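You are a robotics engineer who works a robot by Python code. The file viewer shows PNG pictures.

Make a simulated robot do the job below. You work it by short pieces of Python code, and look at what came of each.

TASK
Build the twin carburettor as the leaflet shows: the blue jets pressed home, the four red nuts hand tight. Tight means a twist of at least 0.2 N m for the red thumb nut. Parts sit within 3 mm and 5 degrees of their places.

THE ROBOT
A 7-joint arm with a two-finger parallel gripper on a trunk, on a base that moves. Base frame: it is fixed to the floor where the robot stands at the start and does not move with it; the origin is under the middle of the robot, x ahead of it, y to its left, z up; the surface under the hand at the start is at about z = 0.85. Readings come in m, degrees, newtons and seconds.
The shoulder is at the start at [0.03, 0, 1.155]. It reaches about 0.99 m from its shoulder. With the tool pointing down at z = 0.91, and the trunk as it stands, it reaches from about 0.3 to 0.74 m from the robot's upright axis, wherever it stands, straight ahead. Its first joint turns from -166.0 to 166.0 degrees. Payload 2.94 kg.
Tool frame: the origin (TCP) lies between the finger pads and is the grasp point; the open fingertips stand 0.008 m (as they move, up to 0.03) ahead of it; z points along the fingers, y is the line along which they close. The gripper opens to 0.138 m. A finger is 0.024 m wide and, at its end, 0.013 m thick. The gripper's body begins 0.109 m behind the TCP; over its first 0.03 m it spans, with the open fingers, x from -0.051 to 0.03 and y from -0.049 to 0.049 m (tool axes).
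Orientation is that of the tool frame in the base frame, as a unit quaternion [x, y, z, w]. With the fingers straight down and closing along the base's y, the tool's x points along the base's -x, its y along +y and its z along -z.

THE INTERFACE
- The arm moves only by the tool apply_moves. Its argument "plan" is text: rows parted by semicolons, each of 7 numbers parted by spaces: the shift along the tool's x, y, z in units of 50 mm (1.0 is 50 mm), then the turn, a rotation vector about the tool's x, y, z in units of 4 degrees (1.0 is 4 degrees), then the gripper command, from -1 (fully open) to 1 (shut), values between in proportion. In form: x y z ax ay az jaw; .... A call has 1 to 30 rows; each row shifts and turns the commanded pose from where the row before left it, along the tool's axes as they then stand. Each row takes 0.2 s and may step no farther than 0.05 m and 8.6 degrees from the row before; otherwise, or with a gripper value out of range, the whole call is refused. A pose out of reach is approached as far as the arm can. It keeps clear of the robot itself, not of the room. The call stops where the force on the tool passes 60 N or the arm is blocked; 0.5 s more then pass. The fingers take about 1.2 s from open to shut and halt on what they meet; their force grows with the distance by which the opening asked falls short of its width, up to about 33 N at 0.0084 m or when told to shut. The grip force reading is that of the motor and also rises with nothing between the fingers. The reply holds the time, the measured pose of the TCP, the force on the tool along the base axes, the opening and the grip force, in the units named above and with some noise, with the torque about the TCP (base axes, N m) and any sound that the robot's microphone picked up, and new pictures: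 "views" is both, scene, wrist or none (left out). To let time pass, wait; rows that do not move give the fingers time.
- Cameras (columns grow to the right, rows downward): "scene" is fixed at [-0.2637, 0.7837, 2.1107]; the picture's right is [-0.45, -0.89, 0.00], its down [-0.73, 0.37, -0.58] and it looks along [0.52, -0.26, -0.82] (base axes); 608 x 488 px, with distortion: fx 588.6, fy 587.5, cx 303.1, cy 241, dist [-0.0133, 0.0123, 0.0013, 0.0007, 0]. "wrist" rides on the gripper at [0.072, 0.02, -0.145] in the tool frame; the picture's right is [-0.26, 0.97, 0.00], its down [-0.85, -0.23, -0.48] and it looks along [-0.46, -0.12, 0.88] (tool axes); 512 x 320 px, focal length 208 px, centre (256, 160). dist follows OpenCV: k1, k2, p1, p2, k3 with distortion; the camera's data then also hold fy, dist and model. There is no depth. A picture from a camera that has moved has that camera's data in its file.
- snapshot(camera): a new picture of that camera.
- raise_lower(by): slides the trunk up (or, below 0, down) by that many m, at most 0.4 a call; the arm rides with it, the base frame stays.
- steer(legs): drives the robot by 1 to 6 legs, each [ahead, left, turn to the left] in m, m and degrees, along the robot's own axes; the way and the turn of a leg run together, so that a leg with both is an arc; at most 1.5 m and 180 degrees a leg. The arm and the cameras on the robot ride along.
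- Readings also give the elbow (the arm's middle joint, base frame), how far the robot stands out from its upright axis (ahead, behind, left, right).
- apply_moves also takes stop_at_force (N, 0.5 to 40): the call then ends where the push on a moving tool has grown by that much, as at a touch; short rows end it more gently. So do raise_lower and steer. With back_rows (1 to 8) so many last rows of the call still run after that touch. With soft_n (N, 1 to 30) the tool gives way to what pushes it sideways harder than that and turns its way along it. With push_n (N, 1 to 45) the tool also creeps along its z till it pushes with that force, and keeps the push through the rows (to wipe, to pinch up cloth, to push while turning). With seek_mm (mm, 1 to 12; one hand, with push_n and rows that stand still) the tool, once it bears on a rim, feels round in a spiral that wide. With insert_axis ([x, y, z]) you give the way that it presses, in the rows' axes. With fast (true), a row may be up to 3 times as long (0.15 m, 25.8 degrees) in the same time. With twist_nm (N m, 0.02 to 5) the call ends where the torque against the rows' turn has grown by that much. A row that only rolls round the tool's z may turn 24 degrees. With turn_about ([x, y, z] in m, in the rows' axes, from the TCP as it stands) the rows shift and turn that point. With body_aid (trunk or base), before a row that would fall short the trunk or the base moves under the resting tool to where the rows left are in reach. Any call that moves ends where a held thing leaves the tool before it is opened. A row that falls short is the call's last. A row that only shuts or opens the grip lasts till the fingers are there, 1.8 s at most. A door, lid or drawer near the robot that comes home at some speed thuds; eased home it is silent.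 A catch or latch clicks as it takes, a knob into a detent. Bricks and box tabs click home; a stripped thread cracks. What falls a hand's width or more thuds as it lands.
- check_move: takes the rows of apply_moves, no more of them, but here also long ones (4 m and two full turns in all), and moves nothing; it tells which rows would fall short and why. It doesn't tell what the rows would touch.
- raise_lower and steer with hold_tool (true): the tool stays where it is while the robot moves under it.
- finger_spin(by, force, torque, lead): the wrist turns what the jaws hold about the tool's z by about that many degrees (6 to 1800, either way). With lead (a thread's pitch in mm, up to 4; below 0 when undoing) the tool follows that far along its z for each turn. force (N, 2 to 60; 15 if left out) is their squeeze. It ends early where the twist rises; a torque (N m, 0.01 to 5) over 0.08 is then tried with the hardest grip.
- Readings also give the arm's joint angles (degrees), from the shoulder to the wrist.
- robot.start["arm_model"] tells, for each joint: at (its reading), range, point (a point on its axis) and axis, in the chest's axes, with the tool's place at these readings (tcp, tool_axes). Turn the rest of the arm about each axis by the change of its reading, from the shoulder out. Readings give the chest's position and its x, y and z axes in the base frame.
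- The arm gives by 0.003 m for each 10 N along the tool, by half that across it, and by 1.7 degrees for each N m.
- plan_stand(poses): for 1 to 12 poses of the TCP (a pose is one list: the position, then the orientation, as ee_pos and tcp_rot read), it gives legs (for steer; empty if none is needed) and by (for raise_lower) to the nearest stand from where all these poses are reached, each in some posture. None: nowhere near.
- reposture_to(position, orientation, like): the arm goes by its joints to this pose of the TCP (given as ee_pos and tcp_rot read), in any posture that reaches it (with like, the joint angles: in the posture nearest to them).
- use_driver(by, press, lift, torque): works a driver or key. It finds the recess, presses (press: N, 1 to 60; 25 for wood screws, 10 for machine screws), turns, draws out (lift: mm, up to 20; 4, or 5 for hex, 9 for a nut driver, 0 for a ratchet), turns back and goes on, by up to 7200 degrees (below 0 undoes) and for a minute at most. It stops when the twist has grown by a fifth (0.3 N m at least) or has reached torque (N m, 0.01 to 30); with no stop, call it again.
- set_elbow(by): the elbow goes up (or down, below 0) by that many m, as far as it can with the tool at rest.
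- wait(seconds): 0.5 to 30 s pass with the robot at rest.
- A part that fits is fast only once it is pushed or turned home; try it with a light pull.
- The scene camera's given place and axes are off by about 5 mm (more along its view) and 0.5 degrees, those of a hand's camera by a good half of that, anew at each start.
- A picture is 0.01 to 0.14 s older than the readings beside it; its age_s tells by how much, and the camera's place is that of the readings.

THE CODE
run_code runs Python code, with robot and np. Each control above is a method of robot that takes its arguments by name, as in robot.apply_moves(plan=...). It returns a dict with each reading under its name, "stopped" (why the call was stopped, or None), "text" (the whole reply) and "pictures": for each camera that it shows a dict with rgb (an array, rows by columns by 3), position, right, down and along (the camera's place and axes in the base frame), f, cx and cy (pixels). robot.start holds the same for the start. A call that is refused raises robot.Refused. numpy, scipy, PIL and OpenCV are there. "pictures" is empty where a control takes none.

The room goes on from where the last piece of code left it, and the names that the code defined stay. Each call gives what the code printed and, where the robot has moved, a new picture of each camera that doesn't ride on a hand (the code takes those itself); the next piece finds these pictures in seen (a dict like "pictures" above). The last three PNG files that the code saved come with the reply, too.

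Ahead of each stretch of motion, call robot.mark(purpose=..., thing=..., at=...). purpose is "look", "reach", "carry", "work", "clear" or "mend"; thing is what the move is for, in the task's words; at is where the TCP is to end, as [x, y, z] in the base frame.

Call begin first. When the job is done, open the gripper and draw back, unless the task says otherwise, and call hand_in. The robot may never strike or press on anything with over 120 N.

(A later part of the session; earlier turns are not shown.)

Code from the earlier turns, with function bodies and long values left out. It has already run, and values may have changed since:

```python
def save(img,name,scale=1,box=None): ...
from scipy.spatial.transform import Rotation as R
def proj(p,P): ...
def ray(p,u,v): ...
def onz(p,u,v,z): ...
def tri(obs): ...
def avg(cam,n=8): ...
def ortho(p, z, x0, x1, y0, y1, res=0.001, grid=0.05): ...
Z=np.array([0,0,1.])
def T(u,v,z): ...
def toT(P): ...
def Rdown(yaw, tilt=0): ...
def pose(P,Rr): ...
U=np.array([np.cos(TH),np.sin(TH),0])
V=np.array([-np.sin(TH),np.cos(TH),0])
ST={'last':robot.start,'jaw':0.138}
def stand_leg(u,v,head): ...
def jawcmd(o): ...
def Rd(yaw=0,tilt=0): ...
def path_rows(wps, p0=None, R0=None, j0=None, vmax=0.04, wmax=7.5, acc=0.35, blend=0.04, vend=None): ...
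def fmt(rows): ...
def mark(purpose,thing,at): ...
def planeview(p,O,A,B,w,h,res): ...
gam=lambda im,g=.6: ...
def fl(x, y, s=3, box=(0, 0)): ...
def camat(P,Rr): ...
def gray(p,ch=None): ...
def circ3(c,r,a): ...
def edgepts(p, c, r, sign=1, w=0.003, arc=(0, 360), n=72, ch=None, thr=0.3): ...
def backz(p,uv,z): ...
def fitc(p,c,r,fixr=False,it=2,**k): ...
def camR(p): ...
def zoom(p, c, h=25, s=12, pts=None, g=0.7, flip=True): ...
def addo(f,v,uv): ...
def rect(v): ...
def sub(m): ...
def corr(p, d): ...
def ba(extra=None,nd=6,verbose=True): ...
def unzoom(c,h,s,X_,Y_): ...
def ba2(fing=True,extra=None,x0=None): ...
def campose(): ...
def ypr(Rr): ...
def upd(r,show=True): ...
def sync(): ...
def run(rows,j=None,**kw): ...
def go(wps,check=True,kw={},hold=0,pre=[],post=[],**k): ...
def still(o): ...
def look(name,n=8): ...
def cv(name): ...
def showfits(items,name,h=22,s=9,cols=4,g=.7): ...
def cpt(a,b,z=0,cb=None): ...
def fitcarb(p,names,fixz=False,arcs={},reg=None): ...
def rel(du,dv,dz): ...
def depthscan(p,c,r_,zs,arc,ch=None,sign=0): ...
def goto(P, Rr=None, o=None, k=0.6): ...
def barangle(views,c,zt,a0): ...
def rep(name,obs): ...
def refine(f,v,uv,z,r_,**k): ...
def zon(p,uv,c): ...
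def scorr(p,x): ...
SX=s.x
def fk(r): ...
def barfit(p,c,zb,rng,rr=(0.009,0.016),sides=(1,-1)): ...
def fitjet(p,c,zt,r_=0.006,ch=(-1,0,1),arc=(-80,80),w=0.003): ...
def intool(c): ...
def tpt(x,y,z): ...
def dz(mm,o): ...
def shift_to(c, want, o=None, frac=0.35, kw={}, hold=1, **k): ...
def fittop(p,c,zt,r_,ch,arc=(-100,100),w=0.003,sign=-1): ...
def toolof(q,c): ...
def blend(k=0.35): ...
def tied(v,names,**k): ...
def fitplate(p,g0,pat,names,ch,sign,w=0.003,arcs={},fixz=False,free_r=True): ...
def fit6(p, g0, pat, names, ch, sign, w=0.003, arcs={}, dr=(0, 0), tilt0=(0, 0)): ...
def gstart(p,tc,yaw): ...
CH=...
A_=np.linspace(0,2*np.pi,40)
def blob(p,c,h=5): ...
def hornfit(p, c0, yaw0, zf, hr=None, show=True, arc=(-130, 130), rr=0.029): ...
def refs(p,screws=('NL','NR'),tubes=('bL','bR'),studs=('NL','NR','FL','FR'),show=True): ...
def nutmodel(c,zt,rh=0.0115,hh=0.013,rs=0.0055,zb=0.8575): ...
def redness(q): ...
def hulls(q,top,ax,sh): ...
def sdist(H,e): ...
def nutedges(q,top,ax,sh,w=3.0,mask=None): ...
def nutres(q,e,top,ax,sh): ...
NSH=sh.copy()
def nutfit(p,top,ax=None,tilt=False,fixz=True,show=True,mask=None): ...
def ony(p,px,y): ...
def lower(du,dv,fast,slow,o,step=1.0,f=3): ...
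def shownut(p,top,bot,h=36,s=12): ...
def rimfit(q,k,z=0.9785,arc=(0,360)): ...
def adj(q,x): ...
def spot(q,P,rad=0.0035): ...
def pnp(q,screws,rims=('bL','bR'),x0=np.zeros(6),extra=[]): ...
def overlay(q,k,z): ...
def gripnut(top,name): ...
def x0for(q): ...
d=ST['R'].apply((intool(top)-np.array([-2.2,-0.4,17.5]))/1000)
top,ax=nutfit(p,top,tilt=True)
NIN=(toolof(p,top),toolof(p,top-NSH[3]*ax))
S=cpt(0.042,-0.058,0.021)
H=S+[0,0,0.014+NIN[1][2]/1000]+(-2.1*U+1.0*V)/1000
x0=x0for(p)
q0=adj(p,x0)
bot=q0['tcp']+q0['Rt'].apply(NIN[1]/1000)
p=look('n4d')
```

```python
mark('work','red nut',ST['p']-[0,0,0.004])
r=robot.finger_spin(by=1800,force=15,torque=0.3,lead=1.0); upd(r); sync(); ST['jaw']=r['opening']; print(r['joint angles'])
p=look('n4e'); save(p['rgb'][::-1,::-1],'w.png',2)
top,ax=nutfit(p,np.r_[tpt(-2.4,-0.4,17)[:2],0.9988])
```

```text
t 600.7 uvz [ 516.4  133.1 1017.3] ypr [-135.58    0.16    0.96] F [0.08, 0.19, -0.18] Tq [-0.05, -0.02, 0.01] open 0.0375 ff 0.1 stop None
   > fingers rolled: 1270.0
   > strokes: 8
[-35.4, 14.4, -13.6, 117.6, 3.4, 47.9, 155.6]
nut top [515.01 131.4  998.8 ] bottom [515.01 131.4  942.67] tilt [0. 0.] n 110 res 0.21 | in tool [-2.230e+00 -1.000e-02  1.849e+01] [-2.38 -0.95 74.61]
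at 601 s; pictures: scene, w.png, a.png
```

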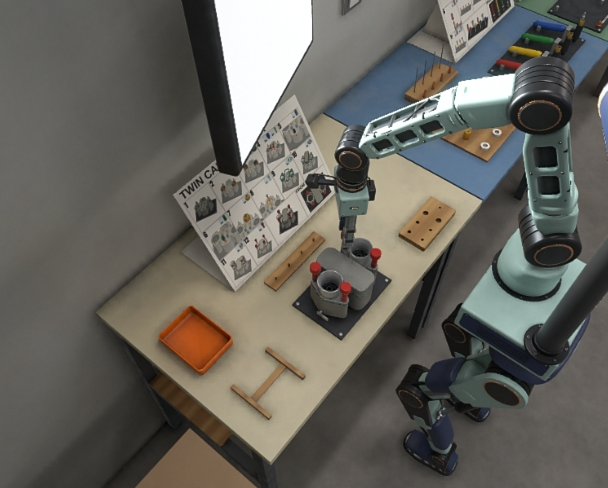

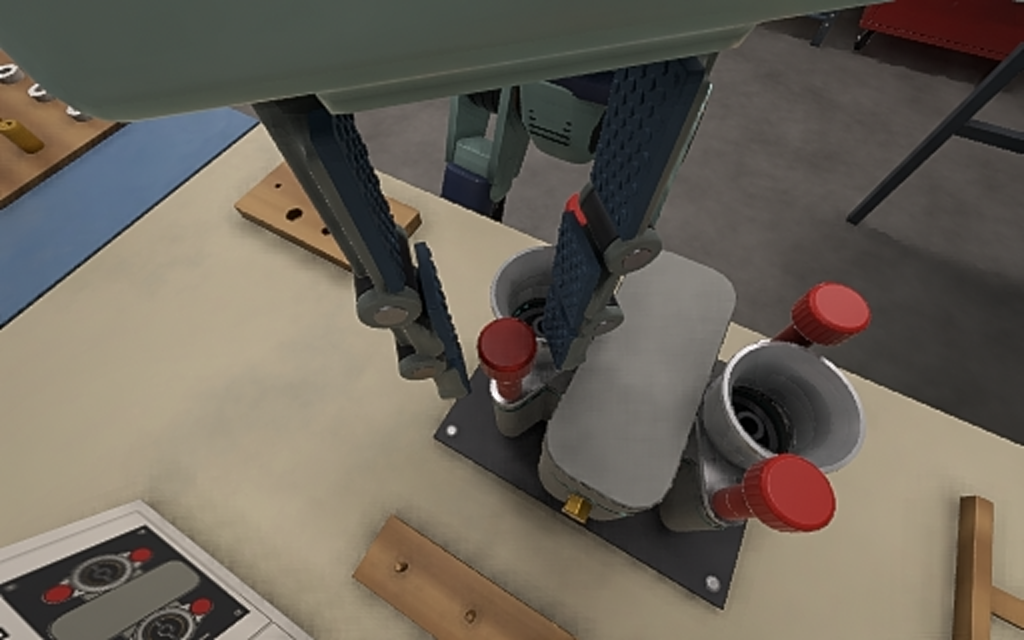

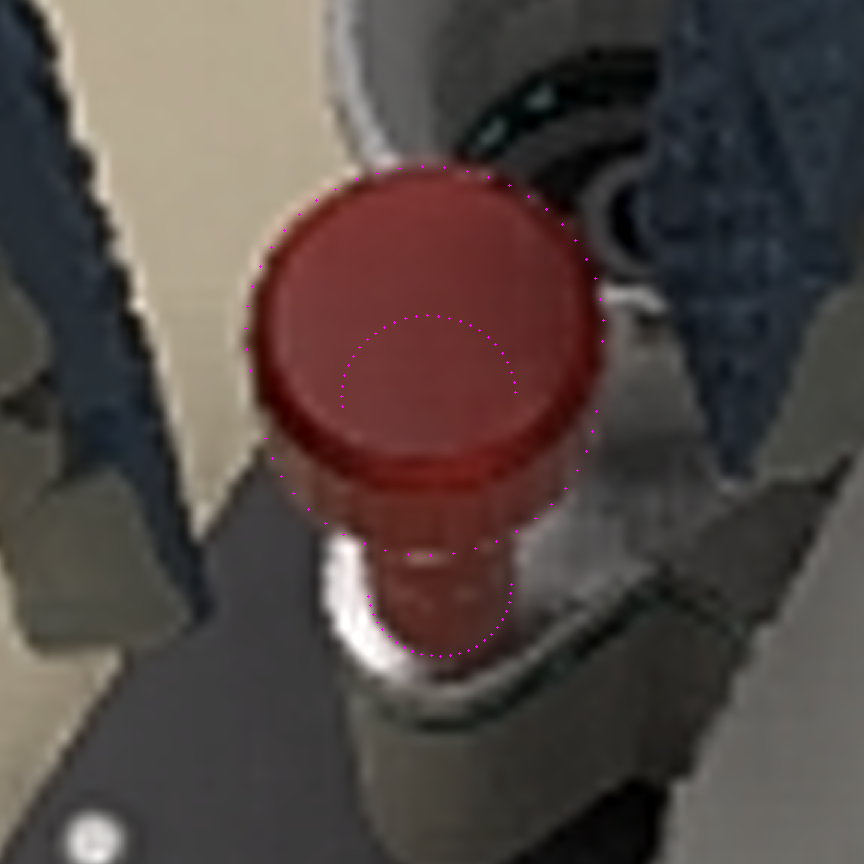

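```python
r=run([np.r_[0,0,0,0,0,-a/4,jawcmd(0.037)] for a in [12]+[24]*8+[12]]); sync()
r=robot.finger_spin(by=720,force=15,torque=0.3,lead=1.0); upd(r); sync(); ST['jaw']=r['opening']; print(r['joint angles'])
p=look('n4f'); save(p['rgb'][::-1,::-1],'w.png',3)
top,ax=nutfit(p,np.r_[tpt(-2.4,-0.4,17)[:2],0.9983])
```

```text
t 603.1 uvz [ 515.9  134.8 1019. ] ypr [80.64  0.48 -0.69] F [0.1, -0.8, 0.5] Tq [0.0, -0.01, -0.02] open 0.0375 ff 0.0 stop None
   rows 10 meas-cmd mm [-0.5  1.6  1.8] deg [-0.01  0.18  0.22] J [-5.9, 15.0, 19.6, 117.5, -7.6, 48.3, -50.7]
t 617.5 uvz [ 515.4  133.8 1016.2] ypr [-73.75  -0.71   0.3 ] F [-0.08, 0.08, -0.01] Tq [-0.04, 0.02, 0.01] open 0.0375 ff 0.1 stop the twist at the wrist rose to the torque asked for
   > fingers rolled: 187.0
   > strokes: 3
   > stopped: the twist at the wrist rose to the torque asked for
[-27.1, 14.5, -4.3, 117.5, 0.5, 47.9, 96.3]
nut top [516.07 130.71 998.3 ] bottom [516.07 130.71 942.17] tilt [0. 0.] n 114 res 0.14 | in tool [-2.9  -0.27 17.95] [-2.2  -0.57 74.07]
at 618 s; pictures: scene, w.png, a.png
```

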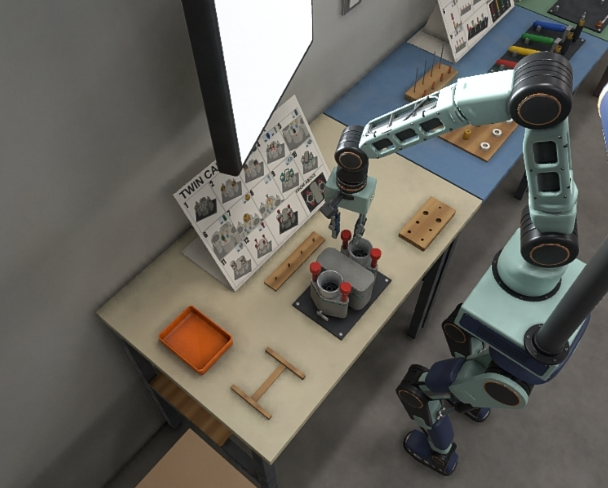

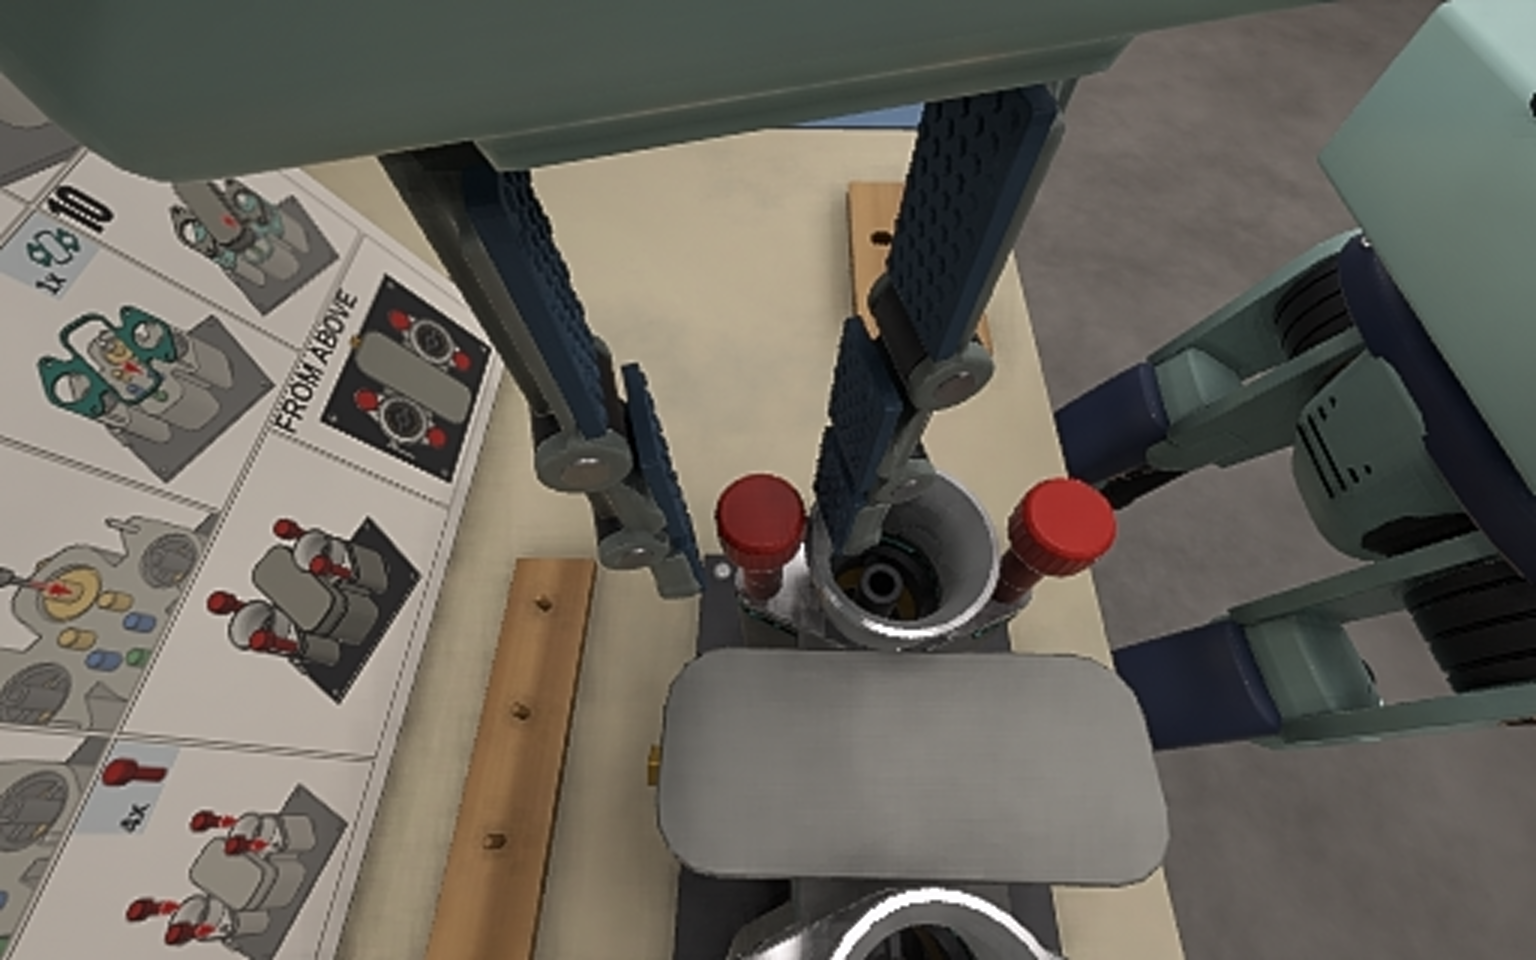

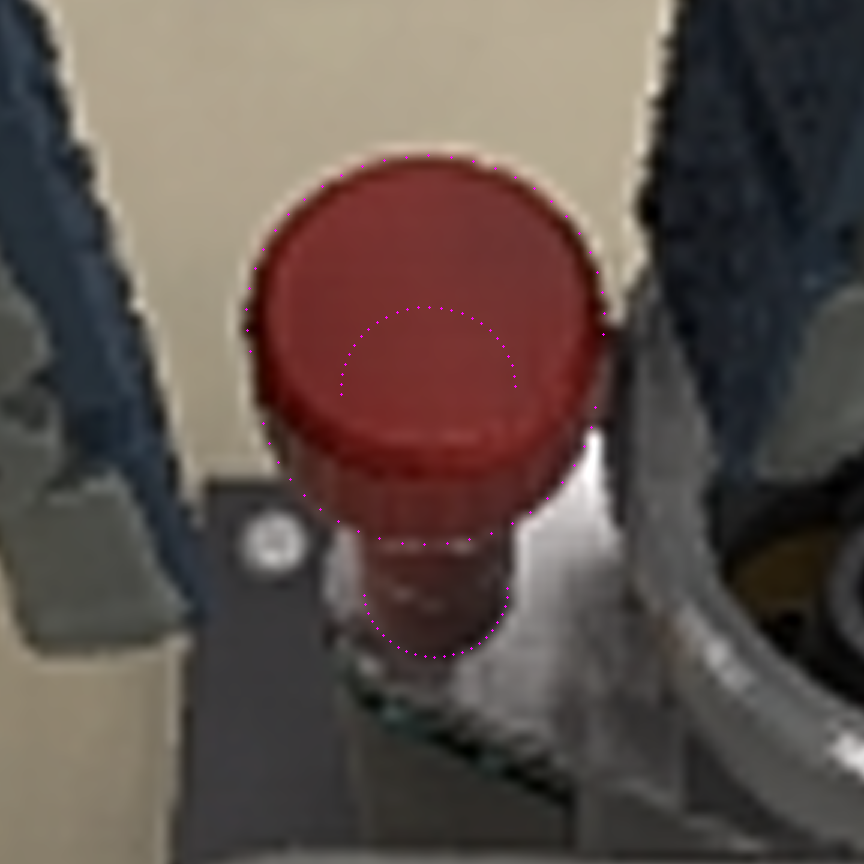

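```python
E_=T(0.440,0.075,1.105)
mark('clear','red nut',E_)
r=go([(rel(0,0,42),Rd(-62),0.040),(E_,Rd(-5),0.100)],blend=0.015,hold=0)
p=look('end'); save(p['rgb'][::-1,::-1],'w.png',3)
sc=scorr(avg('scene'),SX)
save(zoom(sc,proj(sc,cpt(0,0,0.02)),h=60,s=9,flip=False,g=0.8),'c.png',1)
q=adj(p,x0for(p))
for k in ('NL','NR','FL','FR'):
    b=cpt(*CH[k][:2]); b[2]=0.9984
    try: nutfit(q,b,fixz=False,show=False)
    except Exception as ex: print(k,ex)
    print('   want',k,(toT(b)*1000).round(1))
```

```text
t 620.9 uvz [ 441.8   75.7 1104.2] ypr [-4.55  0.03 -0.01] F [1.1, 0.8, -0.7] Tq [0.03, 0.01, 0.03] open 0.0998 ff 0.0 stop None
   rows 12 meas-cmd mm [ 1.8  0.7 -0.8] deg [-0.01  0.03  0.45] J [-21.1, -6.3, -2.7, 125.5, -0.4, 60.8, 23.2]
nut top [434.9  249.46 998.78] bottom [434.9  249.46 942.65] tilt [0. 0.] n 151 res 0.12 | in tool [ 20.67 172.46 105.36] [ 20.64 172.47 161.49]
   want NL [434.7 249.3 998.4]
nut top [435.23 134.4  995.89] bottom [435.23 134.4  939.76] tilt [0. 0.] n 86 res 0.29 | in tool [ 11.21  57.79 108.28] [ 11.19  57.8  164.4 ]
   want NR [433.9 133.3 998.4]
nut top [518.77 248.99 998.86] bottom [518.77 248.99 942.73] tilt [0. 0.] n 121 res 0.09 | in tool [-62.98 178.64 105.25] [-63.01 178.65 161.38]
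   want FL [518.7 248.7 998.4]
nut top [529.35 134.95 982.63] bottom [529.35 134.95 926.5 ] tilt [0. 0.] n 79 res 0.28 | in tool [-82.58  65.8  121.5 ] [-82.6   65.81 177.62]
   want FR [517.9 132.7 998.4]
at 621 s; pictures: scene, w.png, c.png
```

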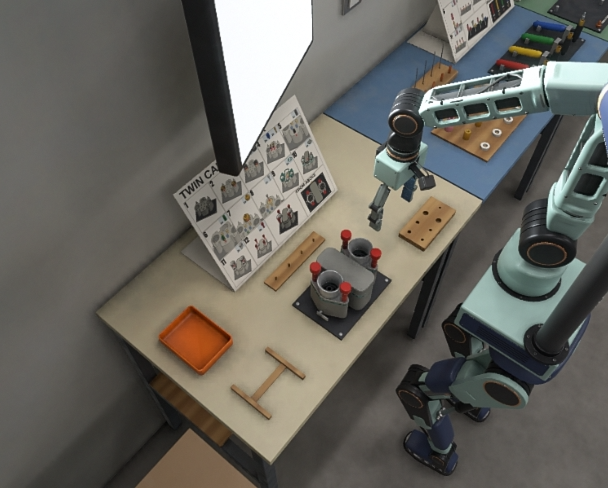

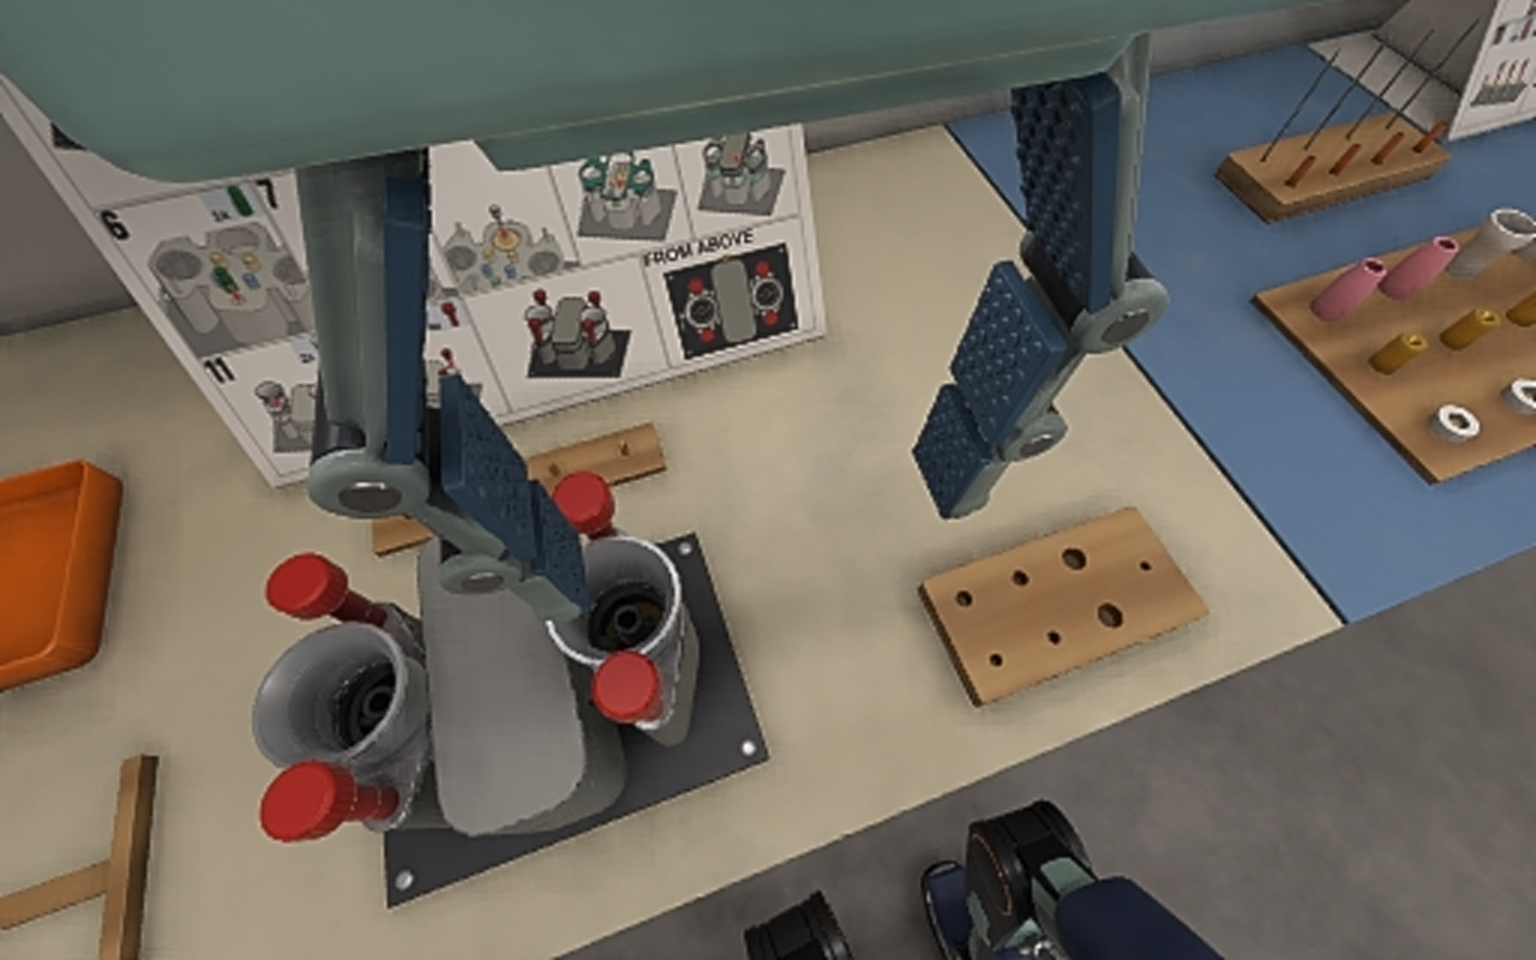

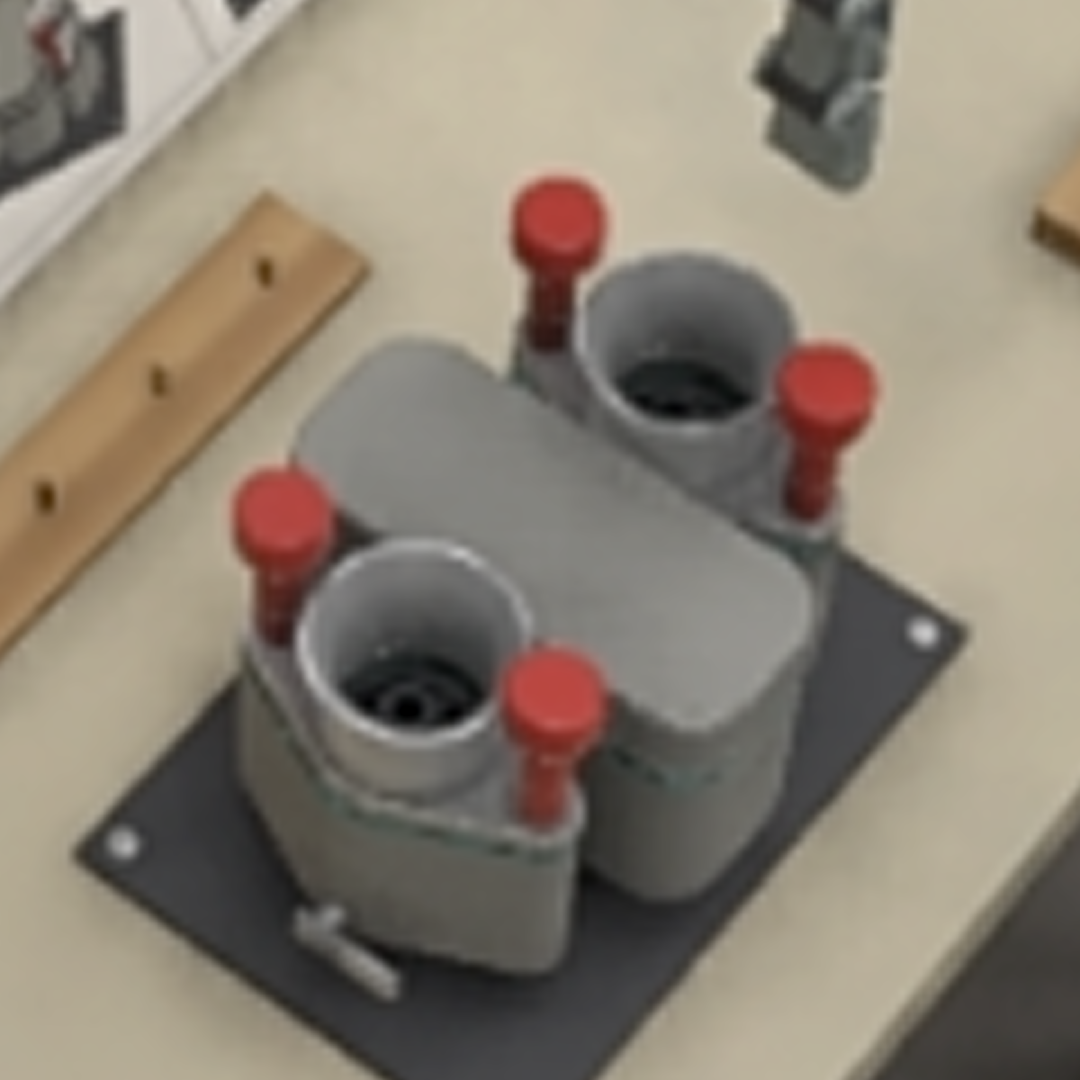

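```python
ims=[]
for k in ('NL','FL','NR','FR'):
    b=cpt(*CH[k][:2]); b[2]=0.9984; print(k,end=' '); nutfit(q,b,fixz=True,show=False)
    ims.append(shownut(q,b,b-NSH[3]*Z,h=28,s=7))
save(np.hstack(ims),'a.png',1)
im=sc['rgb'].astype(float); Rn=im[...,0]-im[...,1]
for k in ('NL','FL','NR','FR'):
    b=cpt(*CH[k][:2]); b[2]=0.9984; c=proj(sc,b-[0,0,0.004]); x0,y0=np.round(c).astype(int); W=np.clip(Rn[y0-8:y0+7,x0-8:x0+9]-50,0,40); yy,xx=np.mgrid[-8:7,-8:9]
    print(k,'scene offset px',(np.array([x0+(W*xx).sum()/W.sum(),y0+(W*yy).sum()/W.sum()])-c).round(2))
```

```text
NL nut top [434.99 249.7  998.4 ] bottom [434.99 249.7  942.27] tilt [0. 0.] n 150 res 0.11 | in tool [ 20.59 172.7  105.75] [ 20.56 172.71 161.87]
FL nut top [519.03 249.27 998.4 ] bottom [519.03 249.27 942.27] tilt [0. 0.] n 121 res 0.09 | in tool [-63.22 178.93 105.71] [-63.25 178.95 161.83]
NR nut top [434.55 133.98 998.4 ] bottom [434.55 133.98 942.27] tilt [0. 0.] n 87 res 0.31 | in tool [ 11.86  57.31 105.77] [ 11.83  57.32 161.89]
FR nut top [519.22 132.96 998.4 ] bottom [519.22 132.96 942.27] tilt [0. 0.] n 81 res 0.43 | in tool [-72.63  63.01 105.73] [-72.66  63.02 161.85]
NL scene offset px [-0.03 -0.21]
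FL scene offset px [-0.01 -0.21]
NR scene offset px [ 0.   -0.23]
FR scene offset px [-0.03 -0.38]
at 621 s; pictures: a.png
```

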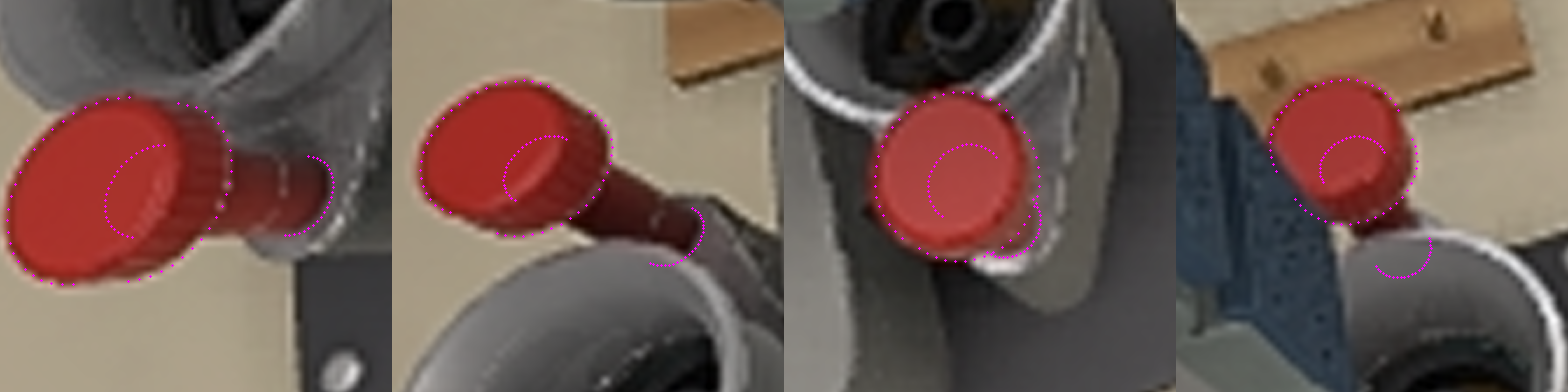

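Request:
hand_in()

```text
Handed in.
```

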